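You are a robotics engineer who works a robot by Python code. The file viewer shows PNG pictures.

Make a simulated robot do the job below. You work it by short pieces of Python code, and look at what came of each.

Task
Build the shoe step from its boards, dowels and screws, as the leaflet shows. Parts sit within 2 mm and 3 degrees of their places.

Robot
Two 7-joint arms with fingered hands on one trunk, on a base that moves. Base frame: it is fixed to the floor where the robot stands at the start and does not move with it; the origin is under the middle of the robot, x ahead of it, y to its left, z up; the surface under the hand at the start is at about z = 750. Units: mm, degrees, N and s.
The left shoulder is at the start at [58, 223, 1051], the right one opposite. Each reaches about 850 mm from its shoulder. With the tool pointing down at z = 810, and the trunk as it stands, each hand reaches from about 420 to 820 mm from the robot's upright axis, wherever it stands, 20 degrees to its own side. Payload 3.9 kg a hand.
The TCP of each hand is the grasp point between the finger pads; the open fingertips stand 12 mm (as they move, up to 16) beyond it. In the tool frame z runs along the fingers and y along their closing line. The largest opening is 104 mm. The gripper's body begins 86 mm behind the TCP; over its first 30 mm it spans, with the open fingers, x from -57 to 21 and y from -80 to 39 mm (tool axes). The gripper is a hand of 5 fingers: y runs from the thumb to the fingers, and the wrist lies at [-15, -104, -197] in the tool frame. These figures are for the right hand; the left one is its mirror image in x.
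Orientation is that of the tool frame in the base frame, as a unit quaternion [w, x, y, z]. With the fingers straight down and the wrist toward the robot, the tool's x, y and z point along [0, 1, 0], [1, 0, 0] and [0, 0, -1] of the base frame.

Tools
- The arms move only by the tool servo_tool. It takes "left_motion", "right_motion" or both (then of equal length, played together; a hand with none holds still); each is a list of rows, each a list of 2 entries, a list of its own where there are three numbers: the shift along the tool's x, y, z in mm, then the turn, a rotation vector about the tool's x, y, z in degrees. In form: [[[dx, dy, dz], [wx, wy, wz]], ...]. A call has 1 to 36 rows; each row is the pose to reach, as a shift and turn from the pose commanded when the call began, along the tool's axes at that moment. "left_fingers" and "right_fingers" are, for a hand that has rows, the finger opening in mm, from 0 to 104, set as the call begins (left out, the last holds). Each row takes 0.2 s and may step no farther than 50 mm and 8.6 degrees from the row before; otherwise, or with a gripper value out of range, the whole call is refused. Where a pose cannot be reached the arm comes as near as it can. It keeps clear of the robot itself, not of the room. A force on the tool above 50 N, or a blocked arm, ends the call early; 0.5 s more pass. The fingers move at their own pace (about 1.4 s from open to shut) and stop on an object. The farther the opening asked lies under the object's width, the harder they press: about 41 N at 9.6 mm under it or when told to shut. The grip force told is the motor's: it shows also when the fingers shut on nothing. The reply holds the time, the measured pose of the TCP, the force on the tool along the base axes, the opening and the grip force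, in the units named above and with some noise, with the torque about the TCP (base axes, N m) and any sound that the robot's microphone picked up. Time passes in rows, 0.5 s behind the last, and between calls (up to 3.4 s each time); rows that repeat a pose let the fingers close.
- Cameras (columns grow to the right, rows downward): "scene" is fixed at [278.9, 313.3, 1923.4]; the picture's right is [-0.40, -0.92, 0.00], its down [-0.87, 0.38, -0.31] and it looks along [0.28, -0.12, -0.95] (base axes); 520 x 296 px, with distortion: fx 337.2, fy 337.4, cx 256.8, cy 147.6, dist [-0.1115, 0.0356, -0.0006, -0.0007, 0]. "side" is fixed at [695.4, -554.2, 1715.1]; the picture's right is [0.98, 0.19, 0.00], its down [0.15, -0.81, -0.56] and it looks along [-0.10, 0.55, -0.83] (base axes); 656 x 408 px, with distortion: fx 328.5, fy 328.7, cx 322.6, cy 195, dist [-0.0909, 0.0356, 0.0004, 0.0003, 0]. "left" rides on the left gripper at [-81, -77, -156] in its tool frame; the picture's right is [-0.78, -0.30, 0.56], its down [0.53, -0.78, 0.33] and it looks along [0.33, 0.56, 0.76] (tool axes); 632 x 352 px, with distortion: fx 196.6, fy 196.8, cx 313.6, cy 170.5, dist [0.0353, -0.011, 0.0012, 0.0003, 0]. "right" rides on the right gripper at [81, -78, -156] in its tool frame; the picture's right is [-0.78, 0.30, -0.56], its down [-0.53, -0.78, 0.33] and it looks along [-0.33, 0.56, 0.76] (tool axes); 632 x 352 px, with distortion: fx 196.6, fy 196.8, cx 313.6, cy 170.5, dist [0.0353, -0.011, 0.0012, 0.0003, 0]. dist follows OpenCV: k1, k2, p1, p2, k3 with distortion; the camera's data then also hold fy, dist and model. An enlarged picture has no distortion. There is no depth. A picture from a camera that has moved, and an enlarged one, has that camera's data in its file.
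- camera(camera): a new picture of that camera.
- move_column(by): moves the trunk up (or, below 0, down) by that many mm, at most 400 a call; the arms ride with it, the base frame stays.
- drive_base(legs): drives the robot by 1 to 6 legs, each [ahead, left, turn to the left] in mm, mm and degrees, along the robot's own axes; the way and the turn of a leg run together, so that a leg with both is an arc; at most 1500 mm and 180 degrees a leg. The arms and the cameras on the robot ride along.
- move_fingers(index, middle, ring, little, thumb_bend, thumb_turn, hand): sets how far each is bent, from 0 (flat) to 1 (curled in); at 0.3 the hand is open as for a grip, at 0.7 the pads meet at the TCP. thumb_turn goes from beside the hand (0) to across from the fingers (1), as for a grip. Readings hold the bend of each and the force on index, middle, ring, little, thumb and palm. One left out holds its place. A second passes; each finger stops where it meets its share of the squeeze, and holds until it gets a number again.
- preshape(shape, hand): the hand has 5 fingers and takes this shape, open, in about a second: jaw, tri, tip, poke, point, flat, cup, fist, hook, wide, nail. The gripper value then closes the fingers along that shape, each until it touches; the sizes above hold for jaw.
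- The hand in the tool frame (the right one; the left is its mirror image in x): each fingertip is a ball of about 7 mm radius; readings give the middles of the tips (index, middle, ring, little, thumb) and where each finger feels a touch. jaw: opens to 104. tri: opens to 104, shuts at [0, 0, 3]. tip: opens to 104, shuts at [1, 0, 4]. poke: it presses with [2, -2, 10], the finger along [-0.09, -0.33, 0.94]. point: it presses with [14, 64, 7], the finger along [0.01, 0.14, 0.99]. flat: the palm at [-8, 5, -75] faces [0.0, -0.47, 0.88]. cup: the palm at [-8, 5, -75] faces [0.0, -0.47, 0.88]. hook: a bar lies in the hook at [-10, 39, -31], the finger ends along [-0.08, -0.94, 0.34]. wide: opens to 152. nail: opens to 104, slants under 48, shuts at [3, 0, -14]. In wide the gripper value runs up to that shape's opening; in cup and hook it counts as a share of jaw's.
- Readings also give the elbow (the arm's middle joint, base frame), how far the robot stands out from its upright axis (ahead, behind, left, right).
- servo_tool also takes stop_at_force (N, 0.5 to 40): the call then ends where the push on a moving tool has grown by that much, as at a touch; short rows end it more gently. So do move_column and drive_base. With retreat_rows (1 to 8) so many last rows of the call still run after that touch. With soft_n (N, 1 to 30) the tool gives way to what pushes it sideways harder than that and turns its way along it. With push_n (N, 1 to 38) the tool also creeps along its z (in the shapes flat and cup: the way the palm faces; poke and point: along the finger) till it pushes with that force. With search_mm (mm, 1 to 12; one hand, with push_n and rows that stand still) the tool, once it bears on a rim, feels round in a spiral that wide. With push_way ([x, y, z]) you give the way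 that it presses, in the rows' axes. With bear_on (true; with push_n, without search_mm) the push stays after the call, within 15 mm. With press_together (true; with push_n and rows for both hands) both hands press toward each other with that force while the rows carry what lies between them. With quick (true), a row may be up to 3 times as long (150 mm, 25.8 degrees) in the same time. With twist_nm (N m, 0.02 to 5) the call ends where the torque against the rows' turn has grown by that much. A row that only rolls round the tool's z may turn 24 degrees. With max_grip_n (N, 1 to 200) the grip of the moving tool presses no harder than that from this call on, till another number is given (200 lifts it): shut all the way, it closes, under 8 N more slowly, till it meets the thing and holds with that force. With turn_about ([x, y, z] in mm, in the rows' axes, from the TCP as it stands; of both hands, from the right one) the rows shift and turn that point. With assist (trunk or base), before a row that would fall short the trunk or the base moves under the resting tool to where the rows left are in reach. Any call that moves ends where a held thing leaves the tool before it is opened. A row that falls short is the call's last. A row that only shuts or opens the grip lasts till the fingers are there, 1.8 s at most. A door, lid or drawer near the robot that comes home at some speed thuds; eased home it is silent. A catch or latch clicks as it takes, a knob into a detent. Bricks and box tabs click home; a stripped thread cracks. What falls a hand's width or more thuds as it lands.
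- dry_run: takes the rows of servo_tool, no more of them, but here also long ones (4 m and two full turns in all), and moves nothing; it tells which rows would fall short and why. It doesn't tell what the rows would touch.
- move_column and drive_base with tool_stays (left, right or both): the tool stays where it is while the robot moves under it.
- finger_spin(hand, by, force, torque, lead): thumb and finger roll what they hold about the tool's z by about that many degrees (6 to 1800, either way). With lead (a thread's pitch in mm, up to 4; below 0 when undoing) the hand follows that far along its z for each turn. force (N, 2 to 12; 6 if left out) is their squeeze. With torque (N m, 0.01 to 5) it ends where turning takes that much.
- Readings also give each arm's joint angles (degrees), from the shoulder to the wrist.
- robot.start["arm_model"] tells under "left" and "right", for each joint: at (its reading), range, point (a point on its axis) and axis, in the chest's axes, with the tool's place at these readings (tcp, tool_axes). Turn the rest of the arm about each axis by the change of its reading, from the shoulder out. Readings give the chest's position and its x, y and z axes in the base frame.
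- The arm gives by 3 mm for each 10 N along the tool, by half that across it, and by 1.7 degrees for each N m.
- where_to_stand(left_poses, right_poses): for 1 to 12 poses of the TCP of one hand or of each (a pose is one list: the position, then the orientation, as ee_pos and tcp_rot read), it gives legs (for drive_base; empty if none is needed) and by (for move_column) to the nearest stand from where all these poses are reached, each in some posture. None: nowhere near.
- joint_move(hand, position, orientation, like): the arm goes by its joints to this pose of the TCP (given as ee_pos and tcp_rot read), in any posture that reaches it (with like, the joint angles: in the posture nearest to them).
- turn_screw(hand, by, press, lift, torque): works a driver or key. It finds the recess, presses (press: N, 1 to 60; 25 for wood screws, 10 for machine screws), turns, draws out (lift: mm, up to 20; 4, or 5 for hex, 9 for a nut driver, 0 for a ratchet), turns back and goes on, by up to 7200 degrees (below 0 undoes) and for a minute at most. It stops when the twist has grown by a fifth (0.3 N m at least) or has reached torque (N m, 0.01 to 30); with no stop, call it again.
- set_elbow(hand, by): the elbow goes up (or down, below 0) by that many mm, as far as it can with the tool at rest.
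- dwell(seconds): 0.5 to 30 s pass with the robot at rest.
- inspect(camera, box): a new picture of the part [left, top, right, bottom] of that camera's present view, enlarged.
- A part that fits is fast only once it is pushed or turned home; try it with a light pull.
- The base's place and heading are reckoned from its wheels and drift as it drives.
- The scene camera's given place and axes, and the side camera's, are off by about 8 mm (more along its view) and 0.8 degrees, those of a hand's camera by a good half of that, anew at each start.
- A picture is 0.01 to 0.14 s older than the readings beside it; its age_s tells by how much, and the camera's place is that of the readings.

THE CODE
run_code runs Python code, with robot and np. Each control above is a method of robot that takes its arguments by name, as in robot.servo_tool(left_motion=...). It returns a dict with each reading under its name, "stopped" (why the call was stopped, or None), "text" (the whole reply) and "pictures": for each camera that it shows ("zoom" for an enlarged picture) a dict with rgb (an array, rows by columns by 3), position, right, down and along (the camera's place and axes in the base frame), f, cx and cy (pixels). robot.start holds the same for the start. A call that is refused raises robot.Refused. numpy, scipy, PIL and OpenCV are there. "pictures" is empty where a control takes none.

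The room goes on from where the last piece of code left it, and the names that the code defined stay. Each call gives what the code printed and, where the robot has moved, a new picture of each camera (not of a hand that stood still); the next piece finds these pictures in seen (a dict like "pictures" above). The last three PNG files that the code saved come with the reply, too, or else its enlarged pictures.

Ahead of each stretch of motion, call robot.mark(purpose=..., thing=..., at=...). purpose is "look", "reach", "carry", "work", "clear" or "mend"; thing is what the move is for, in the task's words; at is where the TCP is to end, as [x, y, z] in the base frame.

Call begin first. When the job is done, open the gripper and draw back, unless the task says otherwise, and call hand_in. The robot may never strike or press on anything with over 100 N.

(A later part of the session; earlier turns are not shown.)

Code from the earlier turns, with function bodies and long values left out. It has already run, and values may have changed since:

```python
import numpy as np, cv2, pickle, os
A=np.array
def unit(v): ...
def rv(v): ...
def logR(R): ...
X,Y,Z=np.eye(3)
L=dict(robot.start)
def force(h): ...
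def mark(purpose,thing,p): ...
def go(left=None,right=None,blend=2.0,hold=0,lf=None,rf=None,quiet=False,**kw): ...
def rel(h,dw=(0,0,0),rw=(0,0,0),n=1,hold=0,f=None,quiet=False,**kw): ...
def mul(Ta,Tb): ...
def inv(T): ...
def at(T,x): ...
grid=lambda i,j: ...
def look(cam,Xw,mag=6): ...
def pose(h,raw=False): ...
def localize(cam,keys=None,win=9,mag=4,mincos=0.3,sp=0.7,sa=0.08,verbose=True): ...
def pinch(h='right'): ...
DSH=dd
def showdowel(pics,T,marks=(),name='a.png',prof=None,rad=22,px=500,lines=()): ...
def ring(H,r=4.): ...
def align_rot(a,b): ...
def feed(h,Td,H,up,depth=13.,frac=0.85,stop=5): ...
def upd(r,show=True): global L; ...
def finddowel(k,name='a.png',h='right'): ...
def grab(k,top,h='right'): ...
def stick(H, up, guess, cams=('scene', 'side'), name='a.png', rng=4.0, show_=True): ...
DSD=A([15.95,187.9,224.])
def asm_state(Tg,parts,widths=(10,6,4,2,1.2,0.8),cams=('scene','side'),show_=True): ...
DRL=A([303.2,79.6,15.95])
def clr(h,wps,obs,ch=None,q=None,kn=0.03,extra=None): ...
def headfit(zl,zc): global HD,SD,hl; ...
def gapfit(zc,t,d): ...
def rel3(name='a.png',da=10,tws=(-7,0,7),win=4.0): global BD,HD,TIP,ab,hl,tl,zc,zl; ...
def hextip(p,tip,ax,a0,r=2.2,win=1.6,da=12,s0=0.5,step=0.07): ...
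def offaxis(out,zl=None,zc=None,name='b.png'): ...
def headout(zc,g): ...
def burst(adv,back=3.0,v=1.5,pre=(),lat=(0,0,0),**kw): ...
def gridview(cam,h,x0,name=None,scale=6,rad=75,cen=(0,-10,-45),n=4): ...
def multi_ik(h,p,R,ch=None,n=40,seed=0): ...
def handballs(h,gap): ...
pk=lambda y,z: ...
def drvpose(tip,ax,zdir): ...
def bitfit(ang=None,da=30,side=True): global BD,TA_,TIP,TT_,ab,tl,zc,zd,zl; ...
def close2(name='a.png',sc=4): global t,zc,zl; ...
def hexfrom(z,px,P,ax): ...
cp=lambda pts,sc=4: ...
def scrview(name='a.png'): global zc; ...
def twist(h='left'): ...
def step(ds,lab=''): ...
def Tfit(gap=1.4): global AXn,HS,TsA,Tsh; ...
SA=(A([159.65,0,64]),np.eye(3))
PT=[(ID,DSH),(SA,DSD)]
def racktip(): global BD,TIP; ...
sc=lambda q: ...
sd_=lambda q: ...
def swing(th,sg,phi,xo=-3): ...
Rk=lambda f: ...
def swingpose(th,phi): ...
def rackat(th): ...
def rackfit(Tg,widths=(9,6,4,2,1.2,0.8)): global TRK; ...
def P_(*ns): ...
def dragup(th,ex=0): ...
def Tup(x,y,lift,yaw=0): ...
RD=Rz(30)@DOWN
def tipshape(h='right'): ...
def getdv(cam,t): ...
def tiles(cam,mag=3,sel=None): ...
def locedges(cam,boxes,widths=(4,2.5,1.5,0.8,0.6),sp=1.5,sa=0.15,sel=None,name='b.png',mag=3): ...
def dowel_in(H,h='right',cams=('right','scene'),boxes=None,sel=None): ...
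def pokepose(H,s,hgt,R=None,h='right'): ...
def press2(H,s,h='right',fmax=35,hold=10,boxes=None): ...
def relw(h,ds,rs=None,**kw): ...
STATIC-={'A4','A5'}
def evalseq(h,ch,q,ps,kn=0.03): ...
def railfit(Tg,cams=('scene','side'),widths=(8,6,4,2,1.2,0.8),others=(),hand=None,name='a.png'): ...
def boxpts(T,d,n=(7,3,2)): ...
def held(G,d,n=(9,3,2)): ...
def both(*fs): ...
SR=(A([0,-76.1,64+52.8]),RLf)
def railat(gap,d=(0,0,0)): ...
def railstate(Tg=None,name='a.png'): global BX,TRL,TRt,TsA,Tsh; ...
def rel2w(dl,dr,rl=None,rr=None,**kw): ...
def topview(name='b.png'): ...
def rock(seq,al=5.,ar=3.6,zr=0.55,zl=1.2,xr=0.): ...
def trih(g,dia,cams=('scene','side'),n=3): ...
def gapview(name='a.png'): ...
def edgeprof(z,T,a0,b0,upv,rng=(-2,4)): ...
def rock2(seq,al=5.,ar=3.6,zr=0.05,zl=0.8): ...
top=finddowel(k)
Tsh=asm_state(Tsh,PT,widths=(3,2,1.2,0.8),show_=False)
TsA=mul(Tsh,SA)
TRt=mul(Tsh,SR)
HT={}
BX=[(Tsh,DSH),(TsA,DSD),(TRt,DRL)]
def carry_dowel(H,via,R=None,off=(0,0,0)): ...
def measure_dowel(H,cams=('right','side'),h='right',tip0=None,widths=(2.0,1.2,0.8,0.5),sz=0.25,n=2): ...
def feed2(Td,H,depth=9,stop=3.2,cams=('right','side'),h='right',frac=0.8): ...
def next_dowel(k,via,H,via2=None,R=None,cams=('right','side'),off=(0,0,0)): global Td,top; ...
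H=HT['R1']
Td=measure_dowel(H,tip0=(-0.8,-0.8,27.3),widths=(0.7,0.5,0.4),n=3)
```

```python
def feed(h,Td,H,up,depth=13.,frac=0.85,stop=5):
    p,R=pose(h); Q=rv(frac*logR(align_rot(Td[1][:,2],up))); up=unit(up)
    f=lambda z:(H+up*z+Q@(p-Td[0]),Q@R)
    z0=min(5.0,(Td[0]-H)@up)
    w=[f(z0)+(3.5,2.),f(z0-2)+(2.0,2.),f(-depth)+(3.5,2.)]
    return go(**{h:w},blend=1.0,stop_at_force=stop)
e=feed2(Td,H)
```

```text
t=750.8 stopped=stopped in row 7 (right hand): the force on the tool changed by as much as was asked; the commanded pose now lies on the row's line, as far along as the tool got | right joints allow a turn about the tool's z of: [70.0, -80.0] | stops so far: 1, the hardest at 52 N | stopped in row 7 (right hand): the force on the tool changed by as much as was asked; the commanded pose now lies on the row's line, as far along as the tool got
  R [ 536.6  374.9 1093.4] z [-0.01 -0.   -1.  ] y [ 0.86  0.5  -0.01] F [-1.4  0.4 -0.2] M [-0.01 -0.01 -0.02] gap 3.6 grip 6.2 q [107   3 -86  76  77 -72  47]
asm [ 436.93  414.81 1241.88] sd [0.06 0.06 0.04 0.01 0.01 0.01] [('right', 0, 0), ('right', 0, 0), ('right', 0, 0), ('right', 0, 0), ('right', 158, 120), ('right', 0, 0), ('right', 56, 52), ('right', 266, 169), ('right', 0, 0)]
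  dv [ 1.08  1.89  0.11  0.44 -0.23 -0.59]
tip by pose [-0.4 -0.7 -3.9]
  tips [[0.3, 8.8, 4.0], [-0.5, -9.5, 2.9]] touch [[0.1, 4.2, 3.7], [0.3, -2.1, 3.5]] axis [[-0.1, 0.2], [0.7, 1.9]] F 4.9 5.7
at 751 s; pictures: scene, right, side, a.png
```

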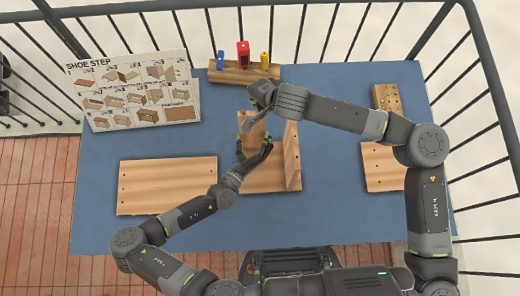

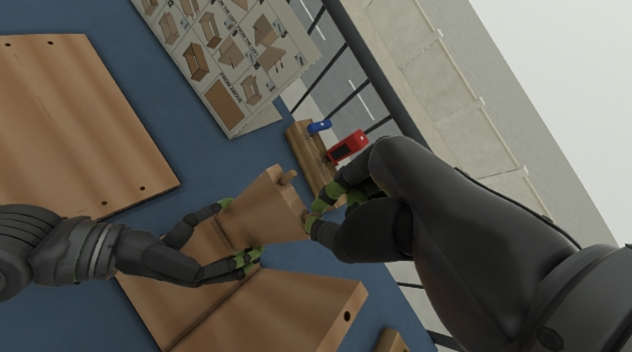

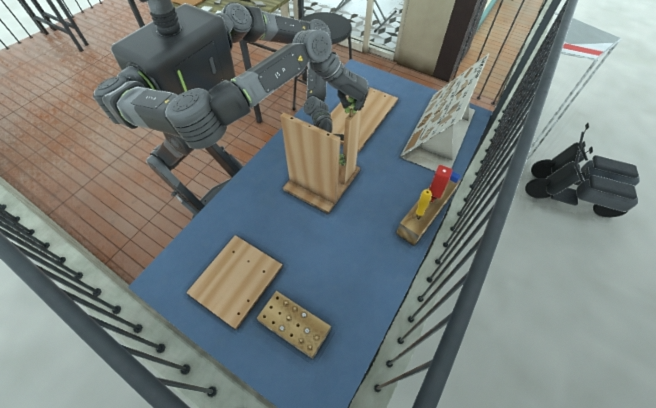

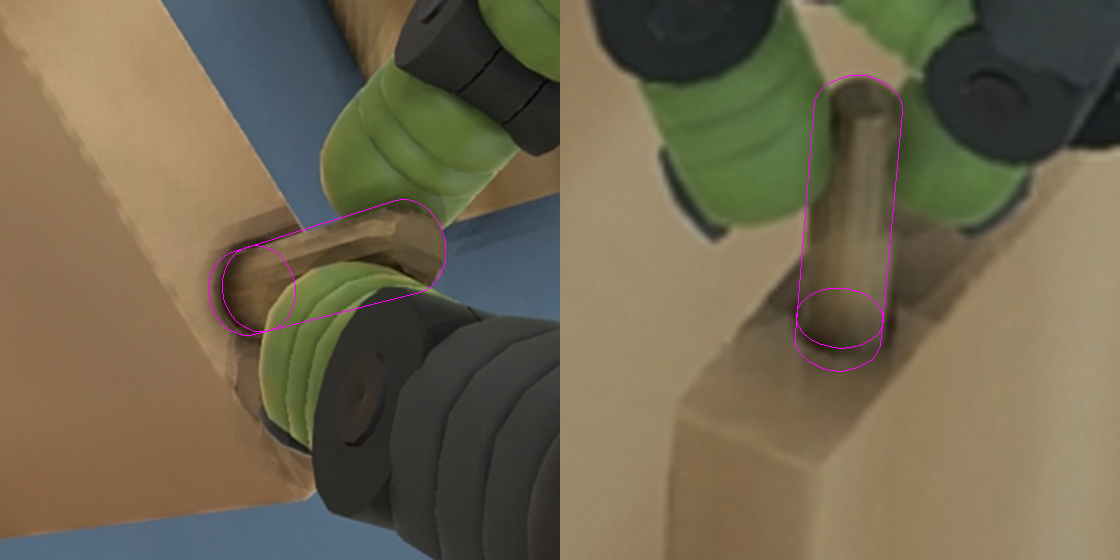

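```python
H=HT['Hb']; next_dowel((1,0),[(535,230,1130),(565,70,1030)],H,via2=[(565,70,1030),(530,190,1135)])
```

```text
err 0.0 marg 25 {'b0': 39, 'b1': 286, 'b2': 7} rail 112 end [ 70  51 -77  66  93 -45 -22]
t=756.9 stopped=None | right joints allow a turn about the tool's z of: [150.0, -50.0] | stops so far: 1, the hardest at 52 N
  R [ 613.9 -100.8  828.7] z [ 0.  0. -1.] y [0.87 0.49 0.  ] F [-1.   0.   0.7] M [-0.    0.03 -0.01] gap 16.5 grip 0.0 q [ 74  53 -86  69  96 -40 -20]
  loc right ['B1', 'B2'] dv [ 0.42  0.03 -0.55 -0.02 -0.01  0.  ] rms 0.02 max 0.04
  dowel (1, 0) top off [0.31 0.02 0.01] up [-0.04  0.02  1.  ]
  aim error [ 0.03 -0.22  0.73] F [ 0.6 -0.2  0.7]
  tips [[1.5, 9.3, 4.1], [-0.3, -9.3, 3.1]] touch [[0.7, 4.0, 2.8], [0.2, -3.1, 3.5]] axis [[0.1, 0.0], [0.5, 0.9]] F 6.1 6.2
True 1.3 6.1
  err 0.0 marg 35 {'b0': 4, 'b1': 277, 'b2': 65} rail 113 end [104  19 -80  93  75 -77  46]
t=764.9 stopped=None | right joints allow a turn about the tool's z of: [110.0, -110.0] | stops so far: 1, the hardest at 52 N
  R [ 520.   280.2 1106.2] z [-0.  0. -1.] y [ 0.87  0.5  -0.  ] F [-0.6  0.3 -0.3] M [ 0.01 -0.02 -0.03] gap 1.7 grip 6.0 q [108  20 -85  93  79 -73  47]
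asm [ 417.79  318.69 1253.5 ] sd [0.06 0.04 0.06 0.01 0.01 0.  ] [('right', 0, 0), ('right', 40, 31), ('right', 0, 0), ('right', 110, 80), ('right', 410, 310), ('right', 0, 0), ('right', 156, 154), ('right', 46, 42), ('right', 0, 0)]
  dv [ 1.05  0.45  0.63  0.45 -0.24 -0.65]
  tips [[1.5, 9.3, 4.1], [0.3, -9.2, 3.3]] touch [[0.6, 3.5, 4.3], [0.3, -2.9, 3.5]] axis [[-0.0, -0.5], [0.3, 1.1]] F 6.1 6.1
dowel tip [ 518.42  281.04 1080.2 ] up [-0.    0.04  1.  ] sd [0.06 0.05 0.11 0.21 0.29] [('right', 69, 46), ('side', 45, 27)]
  tip in tool [ 1.8 -2.4 26. ] top [ 2.9 -2.  -4. ] hole-tip [  2.47  -2.19 -10.67]
at 765 s; pictures: scene, right, side, c.png, a.png
```

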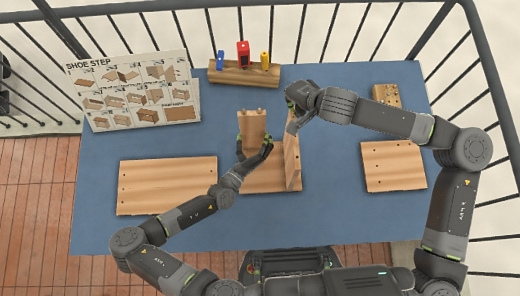

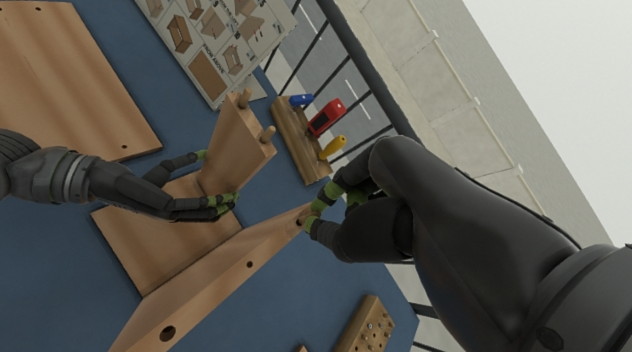

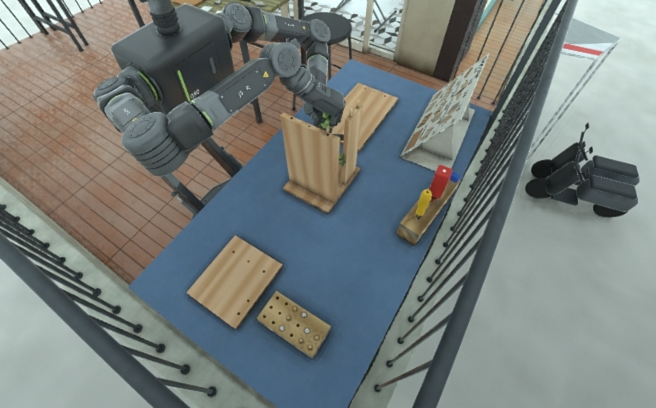

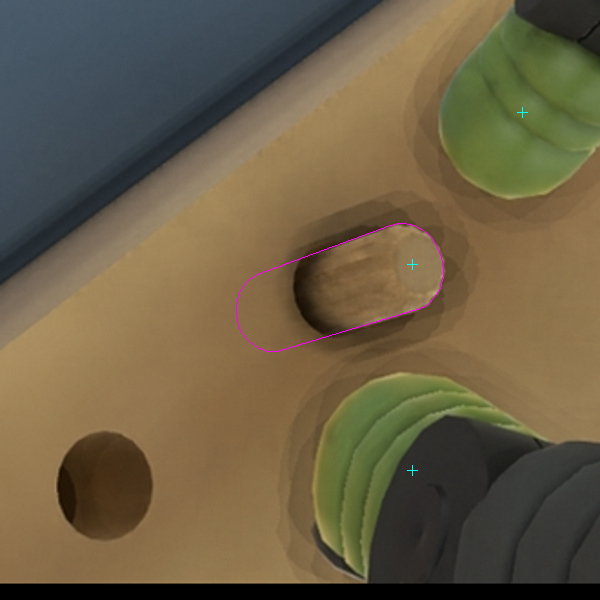

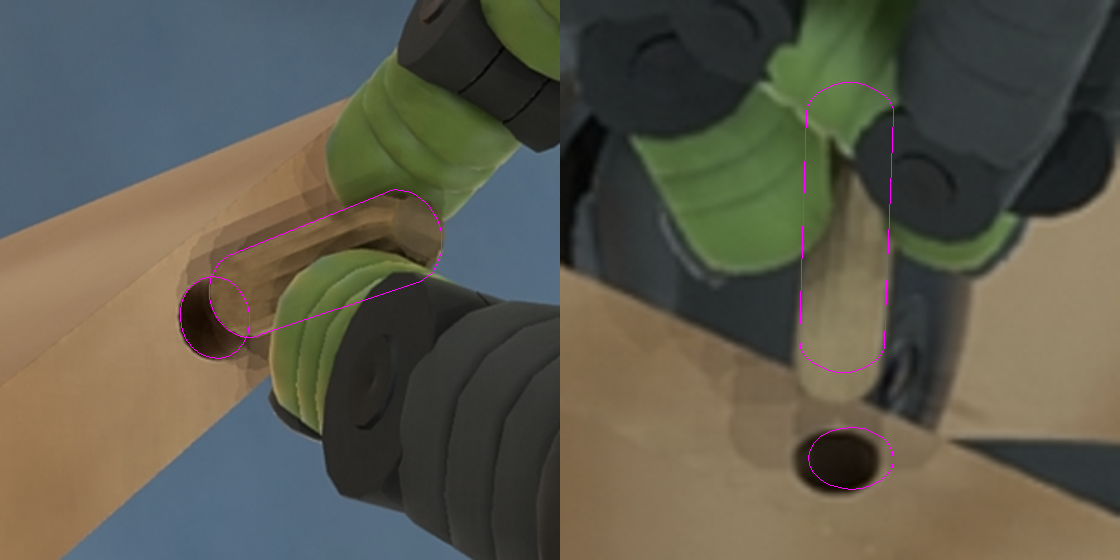

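```python
HTl={k_:at(inv(Tsh),v) for k_,v in HT.items()}
def refitT(parts=None,widths=(4,2.5,1.5,0.8)):
    global Tsh,TsA,TRt,BX,HT
    T0_=Tsh; Tsh=asm_state(Tsh,parts or PT,widths=widths,show_=False); TsA=mul(Tsh,SA); TRt=mul(Tsh,SR); BX=[(Tsh,DSH),(TsA,DSD),(TRt,DRL)]+BXX(); HT={k_:at(Tsh,v) for k_,v in HTl.items()}
    print('  T moved',(Tsh[0]-T0_[0]).round(2),logR(Tsh[1]@T0_[1].T).round(2))
BXX=lambda:[]
refitT(); H=HT['Hb']; print(force('left'))
locedges('right',BX,name=None); Td=measure_dowel(H,tip0=(0.5,-0.5,27.6),widths=(1.5,1.0,0.6,0.4),sz=0.6)
```

```text
asm [460.1  278.21 918.03] sd [0.02 0.01 0.02 0.   0.01 0.01] [('scene', 453, 410), ('side', 536, 415)]
  T moved [-0.76 -0.28  0.03] [-0.   -0.02 -0.81]
[ 0.4  -0.49  0.3 ]
asm [ 418.12  318.36 1253.47] sd [0.06 0.04 0.06 0.01 0.01 0.  ] [('right', 0, 0), ('right', 40, 32), ('right', 0, 0), ('right', 110, 83), ('right', 409, 308), ('right', 0, 0), ('right', 156, 156), ('right', 46, 43), ('right', 0, 0)]
  dv [ 0.68  0.31  0.39  0.02  0.06 -0.03]
  tips [[1.5, 9.3, 4.1], [0.3, -9.2, 3.3]] touch [[0.6, 3.5, 4.3], [0.3, -2.9, 3.5]] axis [[-0.0, -0.5], [0.3, 1.1]] F 6.1 6.1
dowel tip [ 518.94  279.51 1078.22] up [0.01 0.03 1.  ] sd [0.05 0.06 0.06 0.26 0.26] [('right', 65, 46), ('side', 53, 45)]
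  tip in tool [ 0.8 -1.6 28.1] top [ 1.5 -0.7 -1.9] hole-tip [ 1.13 -1.8  -8.63]
at 765 s; pictures: a.png
```

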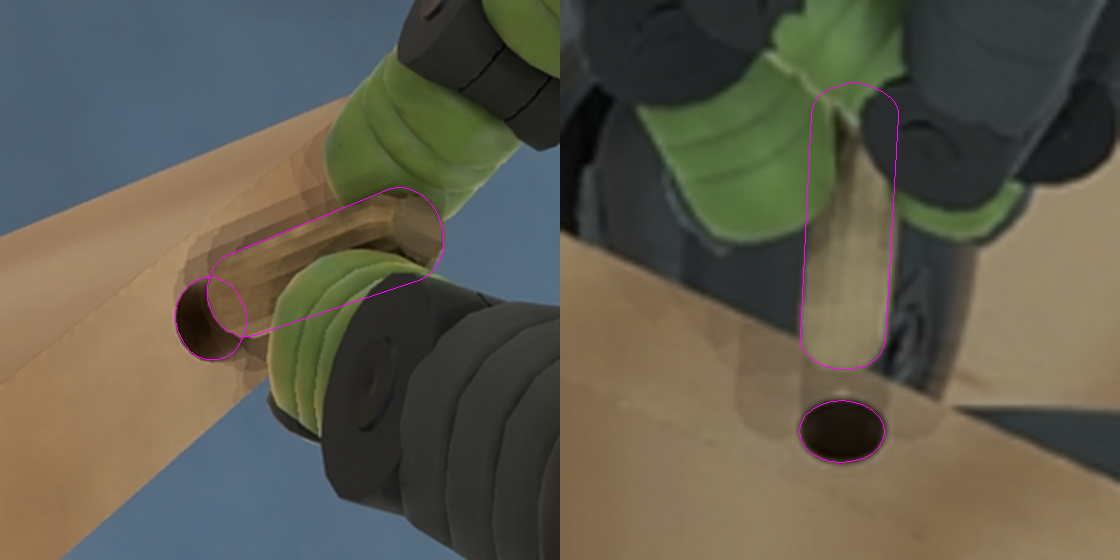

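```python
e=feed2(Td,H)
```

```text
t=766.9 stopped=stopped in row 7 (right hand): the force on the tool changed by as much as was asked; the commanded pose now lies on the row's line, as far along as the tool got | right joints allow a turn about the tool's z of: [120.0, -120.0] | stops so far: 1, the hardest at 52 N | stopped in row 7 (right hand): the force on the tool changed by as much as was asked; the commanded pose now lies on the row's line, as far along as the tool got
  R [ 520.4  277.5 1095.6] z [ 0.01  0.03 -1.  ] y [0.87 0.5  0.03] F [-1.9 -1.1  0.2] M [-0.02 -0.01  0.  ] gap 1.9 grip 6.0 q [106  21 -85  96  76 -71  49]
asm [ 415.95  310.97 1243.17] sd [0.06 0.03 0.06 0.01 0.01 0.  ] [('right', 0, 0), ('right', 44, 25), ('right', 0, 0), ('right', 110, 81), ('right', 396, 270), ('right', 0, 0), ('right', 150, 150), ('right', 45, 45), ('right', 0, 0)]
  dv [ 0.05  0.13  1.26  0.05 -0.03  0.01]
tip by pose [-0.2  0.6 -3.1]
  tips [[2.1, 7.5, 4.4], [0.7, -9.6, 2.7]] touch [[0.8, 4.3, 3.7], [0.6, -3.8, 3.5]] axis [[-0.7, 0.6], [0.5, 0.2]] F 5.6 7.0
at 767 s; pictures: scene, right, side, a.png
```

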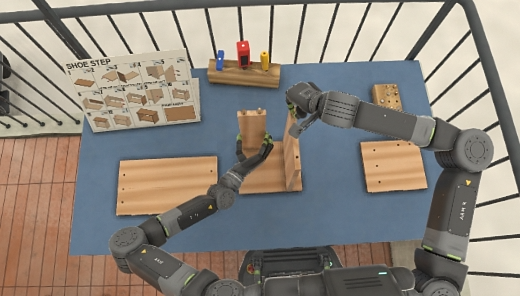

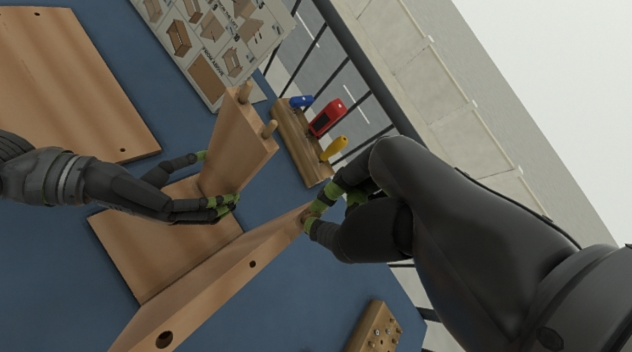

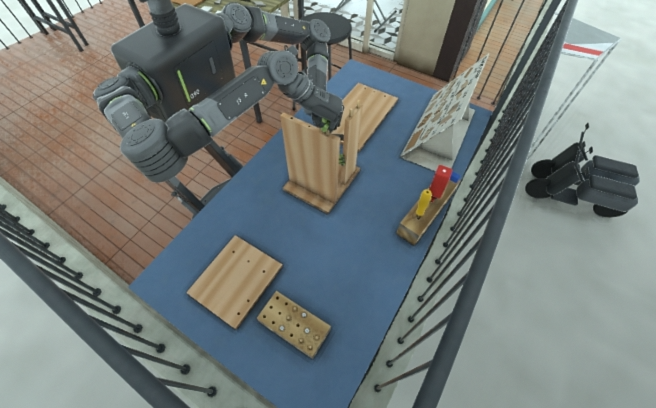

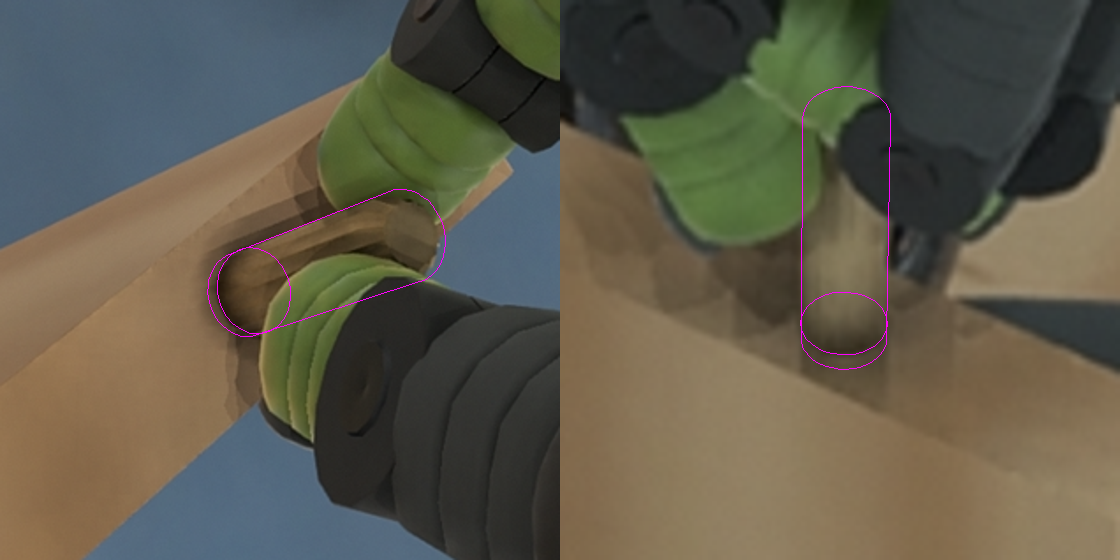

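```python
r=rel('right',[-1.0,-0.5,-3.5],n=2,stop_at_force=3.5)
def next_dowel(k,via,Hk,via2=None,R=None,cams=('right','side'),off=(0,0,0),Rk=None):
    global top,Td,H
    R=RD if R is None else R; Rk=R if Rk is None else Rk
    g=grid(*k)+[0,0,4.8]; p,R0=pose('right',True)
    ws=[(p+[0,0,1],R0,0.5),(p+[0,0,26],R0,13)]+[(A(v,float),Rk) for v in via]+[(g+[-8,14,75],Rk),(g+[0,0,21],Rk,14)]
    clr('right',ws,{'b%d'%i:b for i,b in enumerate(BX)},extra=tipshape())
    mark('reach','dowel',g); r=go(right=ws,rf=18,hold=3)
    if r['stopped']: return False
    refitT(); H=HT[Hk]
    dv=localize('right',keys=[s_ for s_ in STATIC if s_[0] in 'SB']); top=finddowel(k,name='c.png')
    if dv is None or np.abs(top-g).max()>1.6: print('check'); return False
    ok=grab(k,top); print(ok, L['right_finger_gap'],L['right_grasp_force'])
    if not ok: return False
    r=carry_dowel(H,via2 or via[::-1],R,off)
    refitT(); H=HT[Hk]
    locedges('right',BX,name=None); Td=measure_dowel(H,cams=cams,tip0=(0,-0.7,27.6),widths=(1.5,1.0,0.6,0.4),sz=0.6); return True
next_dowel((2,0),[(545,170,1115),(585,50,1010)],'Hf',via2=[(560,50,1020),(440,190,1135)])
```

```text
t=768.1 stopped=stopped in row 2 (right hand): the force on the tool changed by as much as was asked; the commanded pose now lies on the row's line, as far along as the tool got | right joints allow a turn about the tool's z of: [120.0, -120.0] | stops so far: 1, the hardest at 52 N | stopped in row 2 (right hand): the force on the tool changed by as much as was asked; the commanded pose now lies on the row's line, as far along as the tool got
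  R [ 520.2  277.4 1095.3] z [ 0.01  0.03 -1.  ] y [0.86 0.5  0.03] F [-0.8 -0.7  1.1] M [-0.01 -0.01  0.  ] gap 1.9 grip 6.1 q [106  21 -85  96  76 -71  49]
  err 0.0 marg 42 {'b0': 9, 'b1': 285, 'b2': 62} rail 131 end [ 71  45 -75  55  95 -47 -29]
t=774.2 stopped=None | right joints allow a turn about the tool's z of: [130.0, -30.0] | stops so far: 1, the hardest at 52 N
  R [ 648.2 -101.8  829.7] z [ 0.  0. -1.] y [0.87 0.5  0.01] F [-0.  -1.  -0.4] M [ 0.01  0.03 -0.01] gap 15.4 grip 0.0 q [ 73  45 -80  55  98 -45 -29]
asm [460.14 278.2  918.02] sd [0.01 0.01 0.02 0.   0.01 0.01] [('scene', 481, 451), ('side', 541, 420)]
  T moved [ 0.04 -0.01 -0.01] [ 0.    0.01 -0.  ]
  loc right ['B1'] dv [ 0.75 -0.37  1.51  0.03  0.06  0.  ] rms 0.01 max 0.01
  dowel (2, 0) top off [-0.79  0.12  0.01] up [-0.08  0.03  1.  ]
  aim error [-0.74  0.39 -0.58] F [ 0.8 -0.6  0.2]
  tips [[1.2, 8.7, 4.4], [-0.2, -9.7, 3.5]] touch [[-0.2, 4.4, 4.1], [-0.6, -4.1, 3.1]] axis [[-1.4, 0.6], [-0.9, -0.1]] F 5.5 5.5
True 2.7 6.5
  err 0.0 marg 27 {'b0': 4, 'b1': 282, 'b2': 125} rail 123 end [109  23 -80 117  77 -82  67]
t=782.5 stopped=None | right joints allow a turn about the tool's z of: [140.0, -200.0] | stops so far: 1, the hardest at 52 N
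  R [ 400.  281. 1107.] z [-0.  0. -1.] y [ 0.86  0.5  -0.  ] F [-0.   0.3  0.5] M [ 0.02 -0.02  0.03] gap 1.2 grip 6.0 q [112  23 -82 117  79 -80  68]
asm [460.12 278.24 918.05] sd [0.02 0.01 0.03 0.   0.01 0.01] [('scene', 388, 344), ('side', 541, 422)]
  T moved [-0.02  0.04  0.03] [-0.03 -0.01  0.02]
asm [ 297.78  318.74 1254.23] sd [0.07 0.05 0.04 0.01 0.01 0.01] [('right', 0, 0), ('right', 78, 63), ('right', 0, 0), ('right', 113, 108), ('right', 313, 220), ('right', 0, 0), ('right', 16, 6), ('right', 271, 228), ('right', 0, 0)]
  dv [ 0.87 -0.14  0.56 -0.11  0.13  0.09]
  tips [[1.2, 8.0, 5.1], [-0.2, -9.7, 3.5]] touch [[0.6, 4.0, 3.7], [0.3, -3.9, 2.7]] axis [[0.0, 0.0], [0.6, 0.1]] F 5.5 5.6
dowel tip [ 399.74  280.68 1079.64] up [ 0.01 -0.05  1.  ] sd [0.05 0.05 0.09 0.26 0.26] [('right', 57, 49), ('side', 58, 41)]
  tip in tool [ 1.1 -0.8 27.6] top [-0.5 -1.3 -2.4] hole-tip [  0.23  -2.01 -10.  ]
at 783 s; pictures: scene, right, side, c.png, a.png
```

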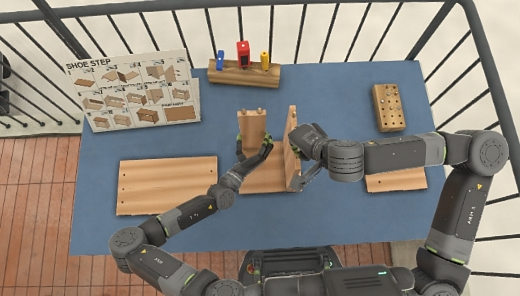

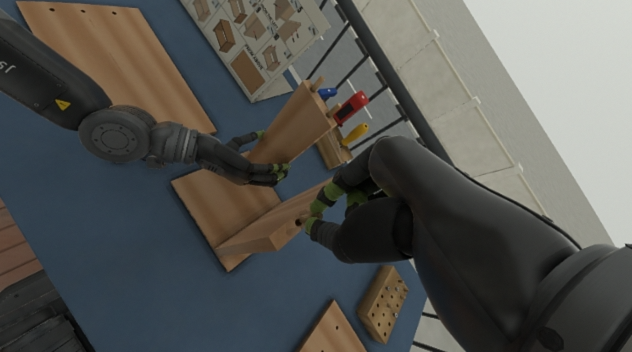

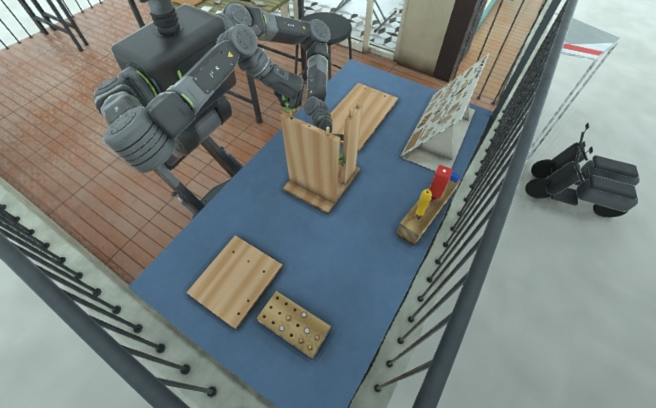

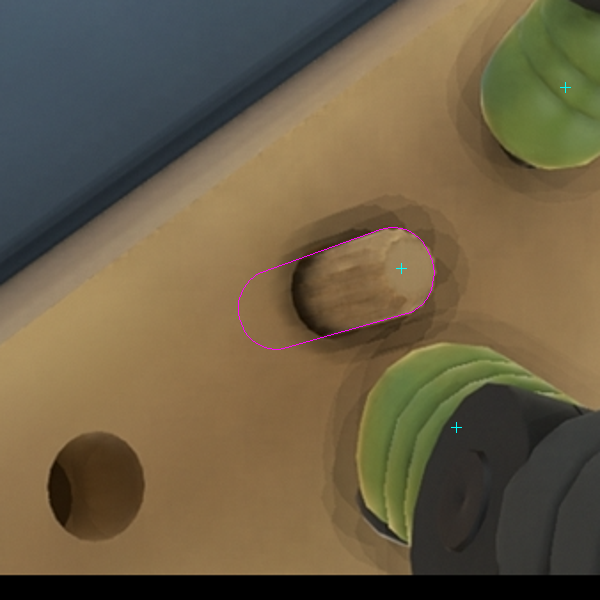

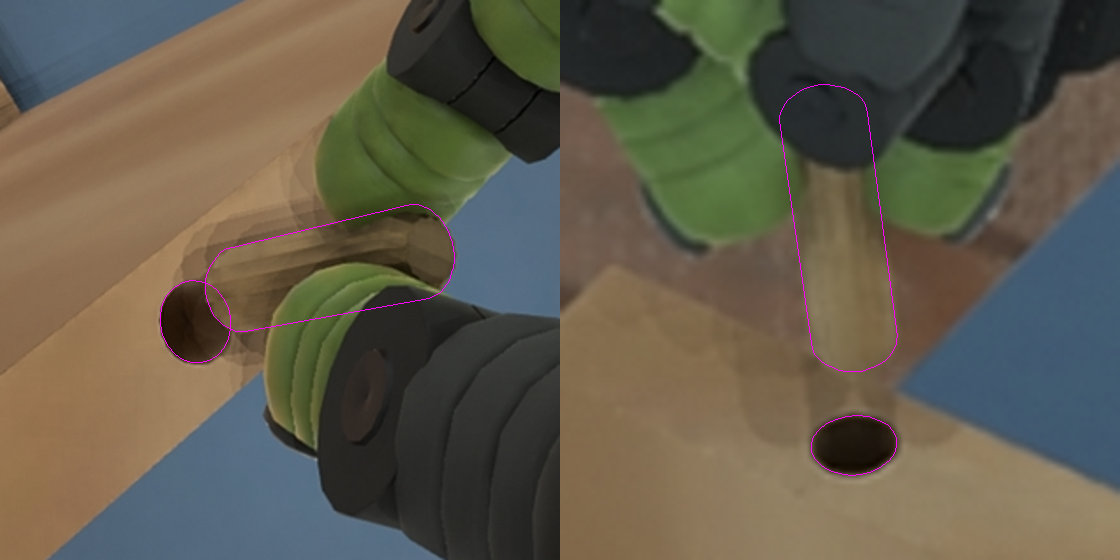

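```python
e=feed2(Td,H,stop=3.5)
```

```text
t=784.3 stopped=stopped in row 6 (right hand): the force on the tool changed by as much as was asked; the commanded pose now lies on the row's line, as far along as the tool got | right joints allow a turn about the tool's z of: [130.0, -200.0] | stops so far: 1, the hardest at 52 N | stopped in row 6 (right hand): the force on the tool changed by as much as was asked; the commanded pose now lies on the row's line, as far along as the tool got
  R [ 400.3  279.1 1093.5] z [ 0.01 -0.04 -1.  ] y [ 0.87  0.5  -0.02] F [ 0.1  2.1 -1.3] M [ 0.   -0.01 -0.02] gap 1.1 grip 6.1 q [112  22 -84 117  78 -81  68]
asm [ 296.95  322.61 1237.5 ] sd [0.06 0.05 0.04 0.01 0.01 0.01] [('right', 0, 0), ('right', 96, 79), ('right', 0, 0), ('right', 123, 116), ('right', 288, 230), ('right', 0, 0), ('right', 19, 16), ('right', 238, 222), ('right', 0, 0)]
  dv [ 0.88 -0.68 -0.04  0.02  0.06 -0.03]
tip by pose [ 0.2 -0.1 -2.9]
  tips [[1.2, 8.0, 5.1], [0.8, -10.8, 3.1]] touch [[1.7, 2.6, 4.4], [-0.1, -4.0, 2.3]] axis [[2.1, -1.4], [-0.6, -0.0]] F 5.9 5.6
at 784 s; pictures: scene, right, side, a.png
```

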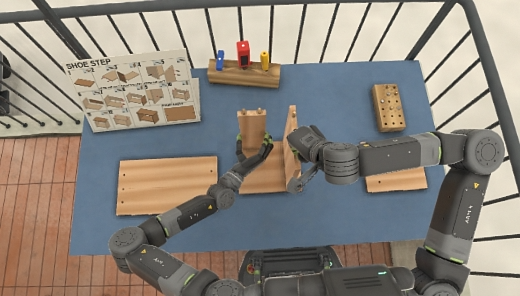

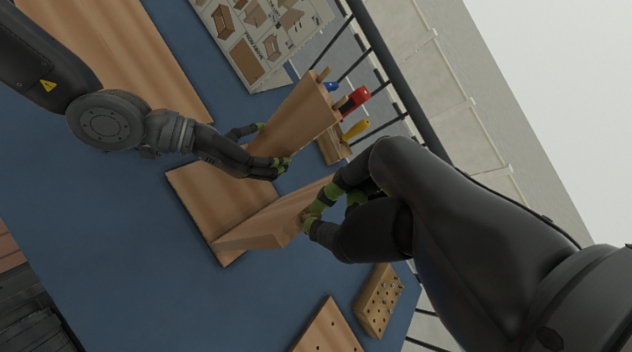

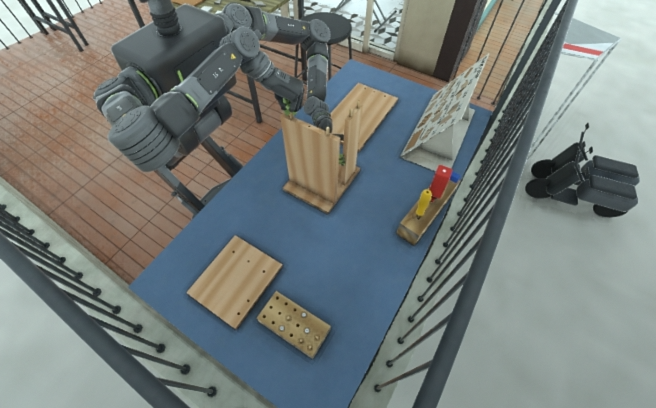

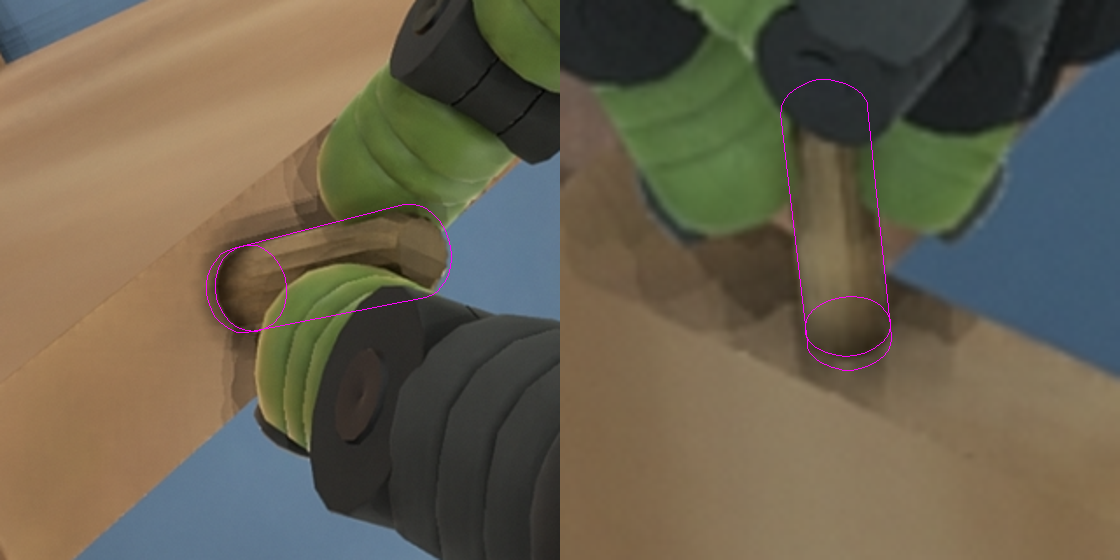

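```python
r=rel('right',[0,1.0,-3.5],n=2,stop_at_force=3.5,quiet=True); print(force('right'))
ft=A([1.9,0.3,2.6]); PC=A([1.0,0.7,0])
p,R=pose('right')
w=pokepose(HT['Hf']+PC,26,12)
ws=[(p+[0,0,1],R,0.5),(p+[0,0,26],R,14),w]
clr('right',ws+[pokepose(HT['Hf'],10,0),w,pokepose(HT['Hb'],26,12),pokepose(HT['R2'],26,12)],{'b%d'%i:b for i,b in enumerate(BX)},extra=tipshape())
mark('reach','dowel',w[0])
r=go(right=ws,rf=18)
r=upd(robot.preshape(shape='poke',hand='right'),False); print(L['right_fingertips'][0])
refitT(); locedges('right',BX,name=None)
for k_ in HT: print(k_,end=''); stick(HT[k_],Z,26,cams=('side',),name='a.png',show_=(k_=='Hf'))
print((at(pose('right'),ft)-HT['Hf']).round(1))
```

```text
[-1.43 -0.45  2.7 ]
  err 0.0 marg 11 {'b0': 2, 'b1': 305, 'b2': 30} rail 271 end [105   5 -85  88  56 -61  59]
t=788.2 stopped=None | right joints allow a turn about the tool's z of: [150.0, -230.0] | stops so far: 1, the hardest at 52 N
  R [ 399.7  277.4 1116.6] z [ 0.27  0.18 -0.95] y [0.77 0.55 0.33] F [ 0.6 -0.1  0.2] M [ 0.01 -0.02 -0.01] gap 16.5 grip 0.0 q [109  31 -82 131  58 -73  74]
[2.2, 3.3, 4.0]
asm [460.16 278.23 918.  ] sd [0.02 0.01 0.02 0.   0.01 0.01] [('scene', 469, 429), ('side', 530, 406)]
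  T moved [ 0.04 -0.   -0.05] [0.02 0.   0.  ]
asm [ 256.31  281.76 1232.74] sd [0.13 0.04 0.06 0.01 0.02 0.01] [('right', 0, 0), ('right', 0, 0), ('right', 0, 0), ('right', 42, 41), ('right', 390, 264), ('right', 0, 0), ('right', 260, 252), ('right', 181, 158), ('right', 0, 0)]
  dv [ 1.04 -0.07  1.97 -0.09  0.   -0.  ]
R2  sticks out 26.5 [26.5]
R1  sticks out 26.5 [26.5]
Hb  sticks out 26.3 [26.3]
Hf  sticks out 25.9 [25.9]
[ 1.5  0.5 43.9]
at 790 s; pictures: scene, right, side, a.png
```

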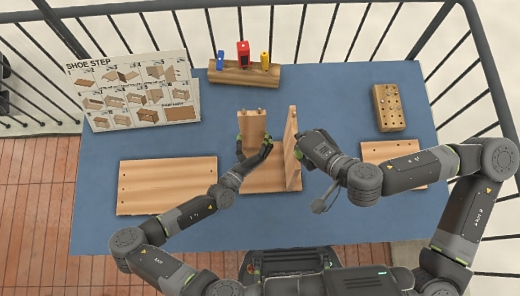

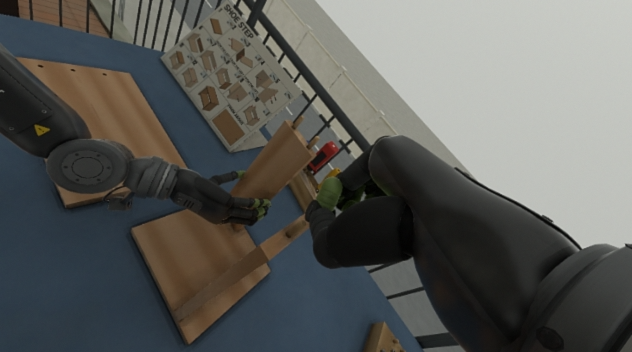

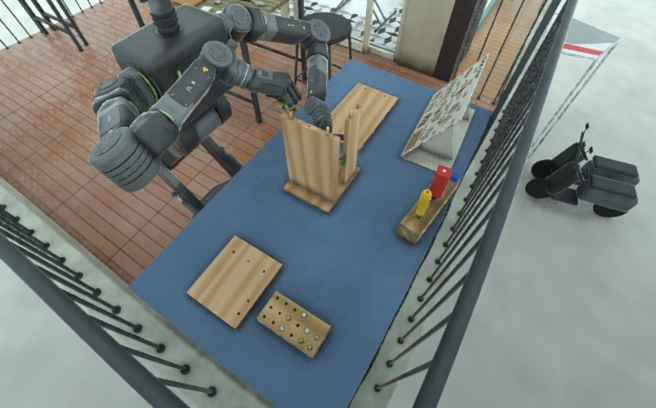

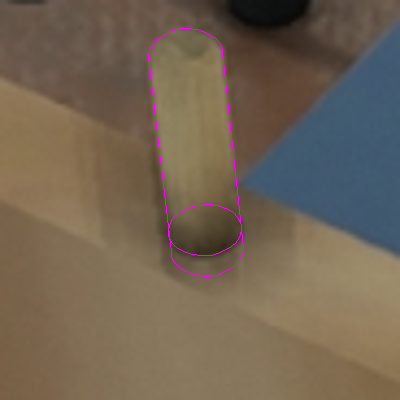

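```python
def press3(H,s,h='right',fmax=38,hold=11,extra=4.0,lat=(-0.8,-1.6,0),pc=None):
    pc=PC if pc is None else A(pc,float)
    p,R=pose(h); f_=ft*[1 if h=='right' else -1,1,1]; e=H+pc+Z*(s+8.5)-at((p,R),f_); print('  offset',e.round(1))
    off=p-pose(h,True)[0]; mark('work','dowel',H+[0,0,18])
    if np.linalg.norm(e)>1: go(**{h:[(p+e*[1,1,0.5],R,8),(p+e,R,8)]},blend=1,quiet=True)
    p,R=pose(h); way=[float(v) for v in R.T@(-Z)]
    r=relw(h,[A(lat,float)*min(1,i/6) for i in range(1,hold+2)],push_n=fmax,push_way=way,quiet=True)
    def rep(): print('  ',r['stopped'],'F',force(h).round(1),'tip over face',(at(pose(h,True),L[h+'_fingertips'][0])+off-H).round(1))
    rep()
    if extra and not r['stopped']:
        d=float(np.clip((46-force(h)[2])*0.6+0.8,0,7)); r=rel(h,[0,0,-d],n=2,hold=1,quiet=True); rep()
    return r
r=press3(HT['Hf'],26)
zs=[look(c,HT['Hf']+[0,0,10],6) for c in ('right','side')]; showdowel(zs,(HT['Hf']-[0,0,20],np.eye(3)),lines=[ring(HT['Hf'])],rad=26)
```

```text
offset [-0.5  0.2 -9.4]
   None F [ 0.3  0.2 35.9] tip over face [ 3.4  0.3 15.1]
   None F [ 0.4 -1.5 42.9] tip over face [ 2.5  0.6 12.4]
at 795 s; pictures: scene, right, side, a.png
```

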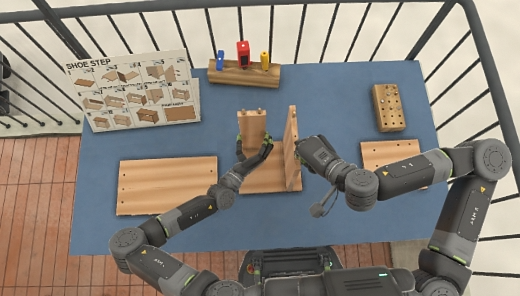

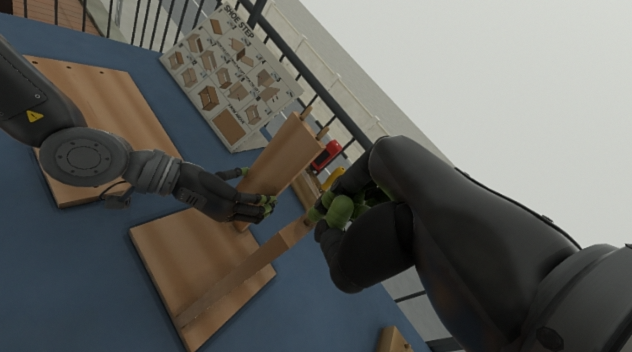

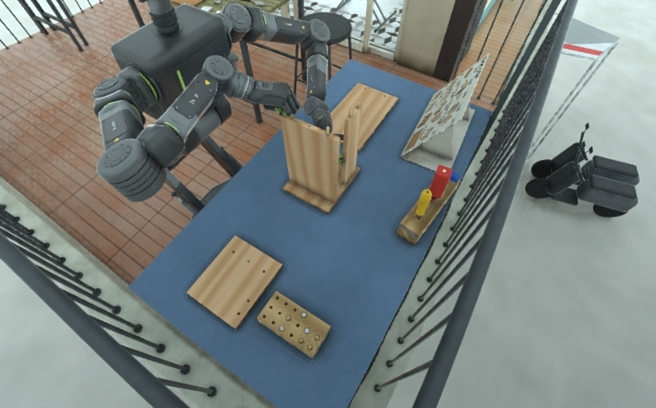

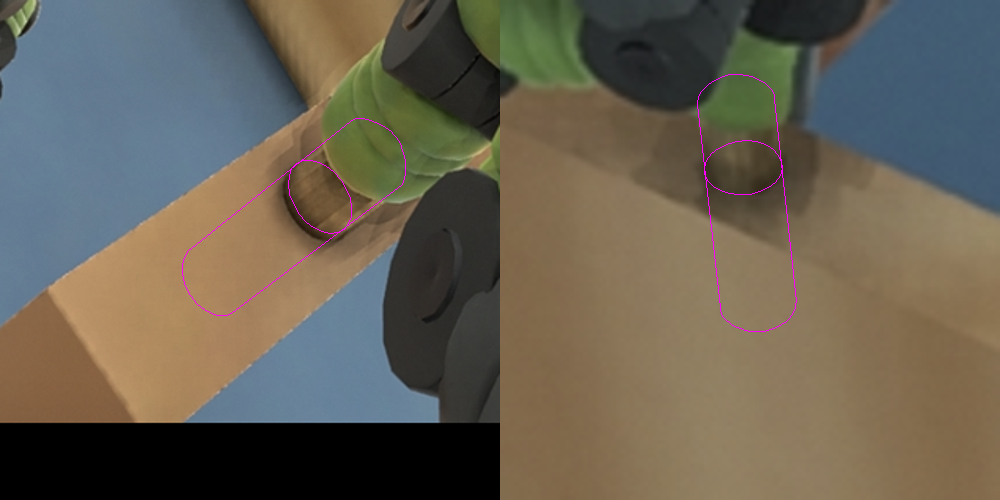

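```python
def hop(a,b,up=56):
    d=(HT[b]-HT[a])*[1,1,0]+[0.8,1.6,0]; n=max(3,int(np.linalg.norm(d)/30)+2); fs=(1-np.cos(np.pi*np.arange(1,n+1)/n))/2
    mark('reach','dowel',HT[b]+[0,0,45])
    r=relw('right',[(0,0,14),(0,0,32),(0,0,up-8)]+[d*f+[0,0,up] for f in fs]+[d+[0,0,up]],quiet=True)
    refitT(); locedges('right',BX,name=None); print('  fingertip',(at(pose('right'),ft)-HT[b]).round(1))
hop('Hf','Hb')
s_=stick(HT['Hf'],Z,10,cams=('side','right'),name='b.png')
r=press3(HT['Hb'],26.3,pc=(0,0.5,0))
zs=[look(c,HT['Hb']+[0,0,10],6) for c in ('right','side')]; showdowel(zs,(HT['Hb']-[0,0,20],np.eye(3)),lines=[ring(HT['Hb'])],rad=26)
```

```text
asm [460.18 278.31 918.06] sd [0.01 0.01 0.02 0.   0.01 0.01] [('scene', 480, 443), ('side', 542, 411)]
  T moved [0.02 0.08 0.06] [-0.02 -0.    0.02]
asm [ 383.01  281.88 1229.8 ] sd [0.09 0.03 0.05 0.01 0.01 0.01] [('right', 0, 0), ('right', 0, 0), ('right', 0, 0), ('right', 113, 88), ('right', 197, 156), ('right', 0, 0), ('right', 177, 127), ('right', 72, 72), ('right', 0, 0)]
  dv [ 0.14 -0.55 -0.1   0.02  0.02 -0.07]
  fingertip [ 3.6  3.1 42.2]
  sticks out 9.6 [9.7, 7.2]
  offset [-3.6 -2.6 -7.4]
   None F [ 0.6 -0.4 36.6] tip over face [-0.9  0.8 15.8]
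   None F [ 2.9 -0.8 42.3] tip over face [-1.   0.5 14. ]
at 802 s; pictures: scene, right, side, b.png, a.png
```

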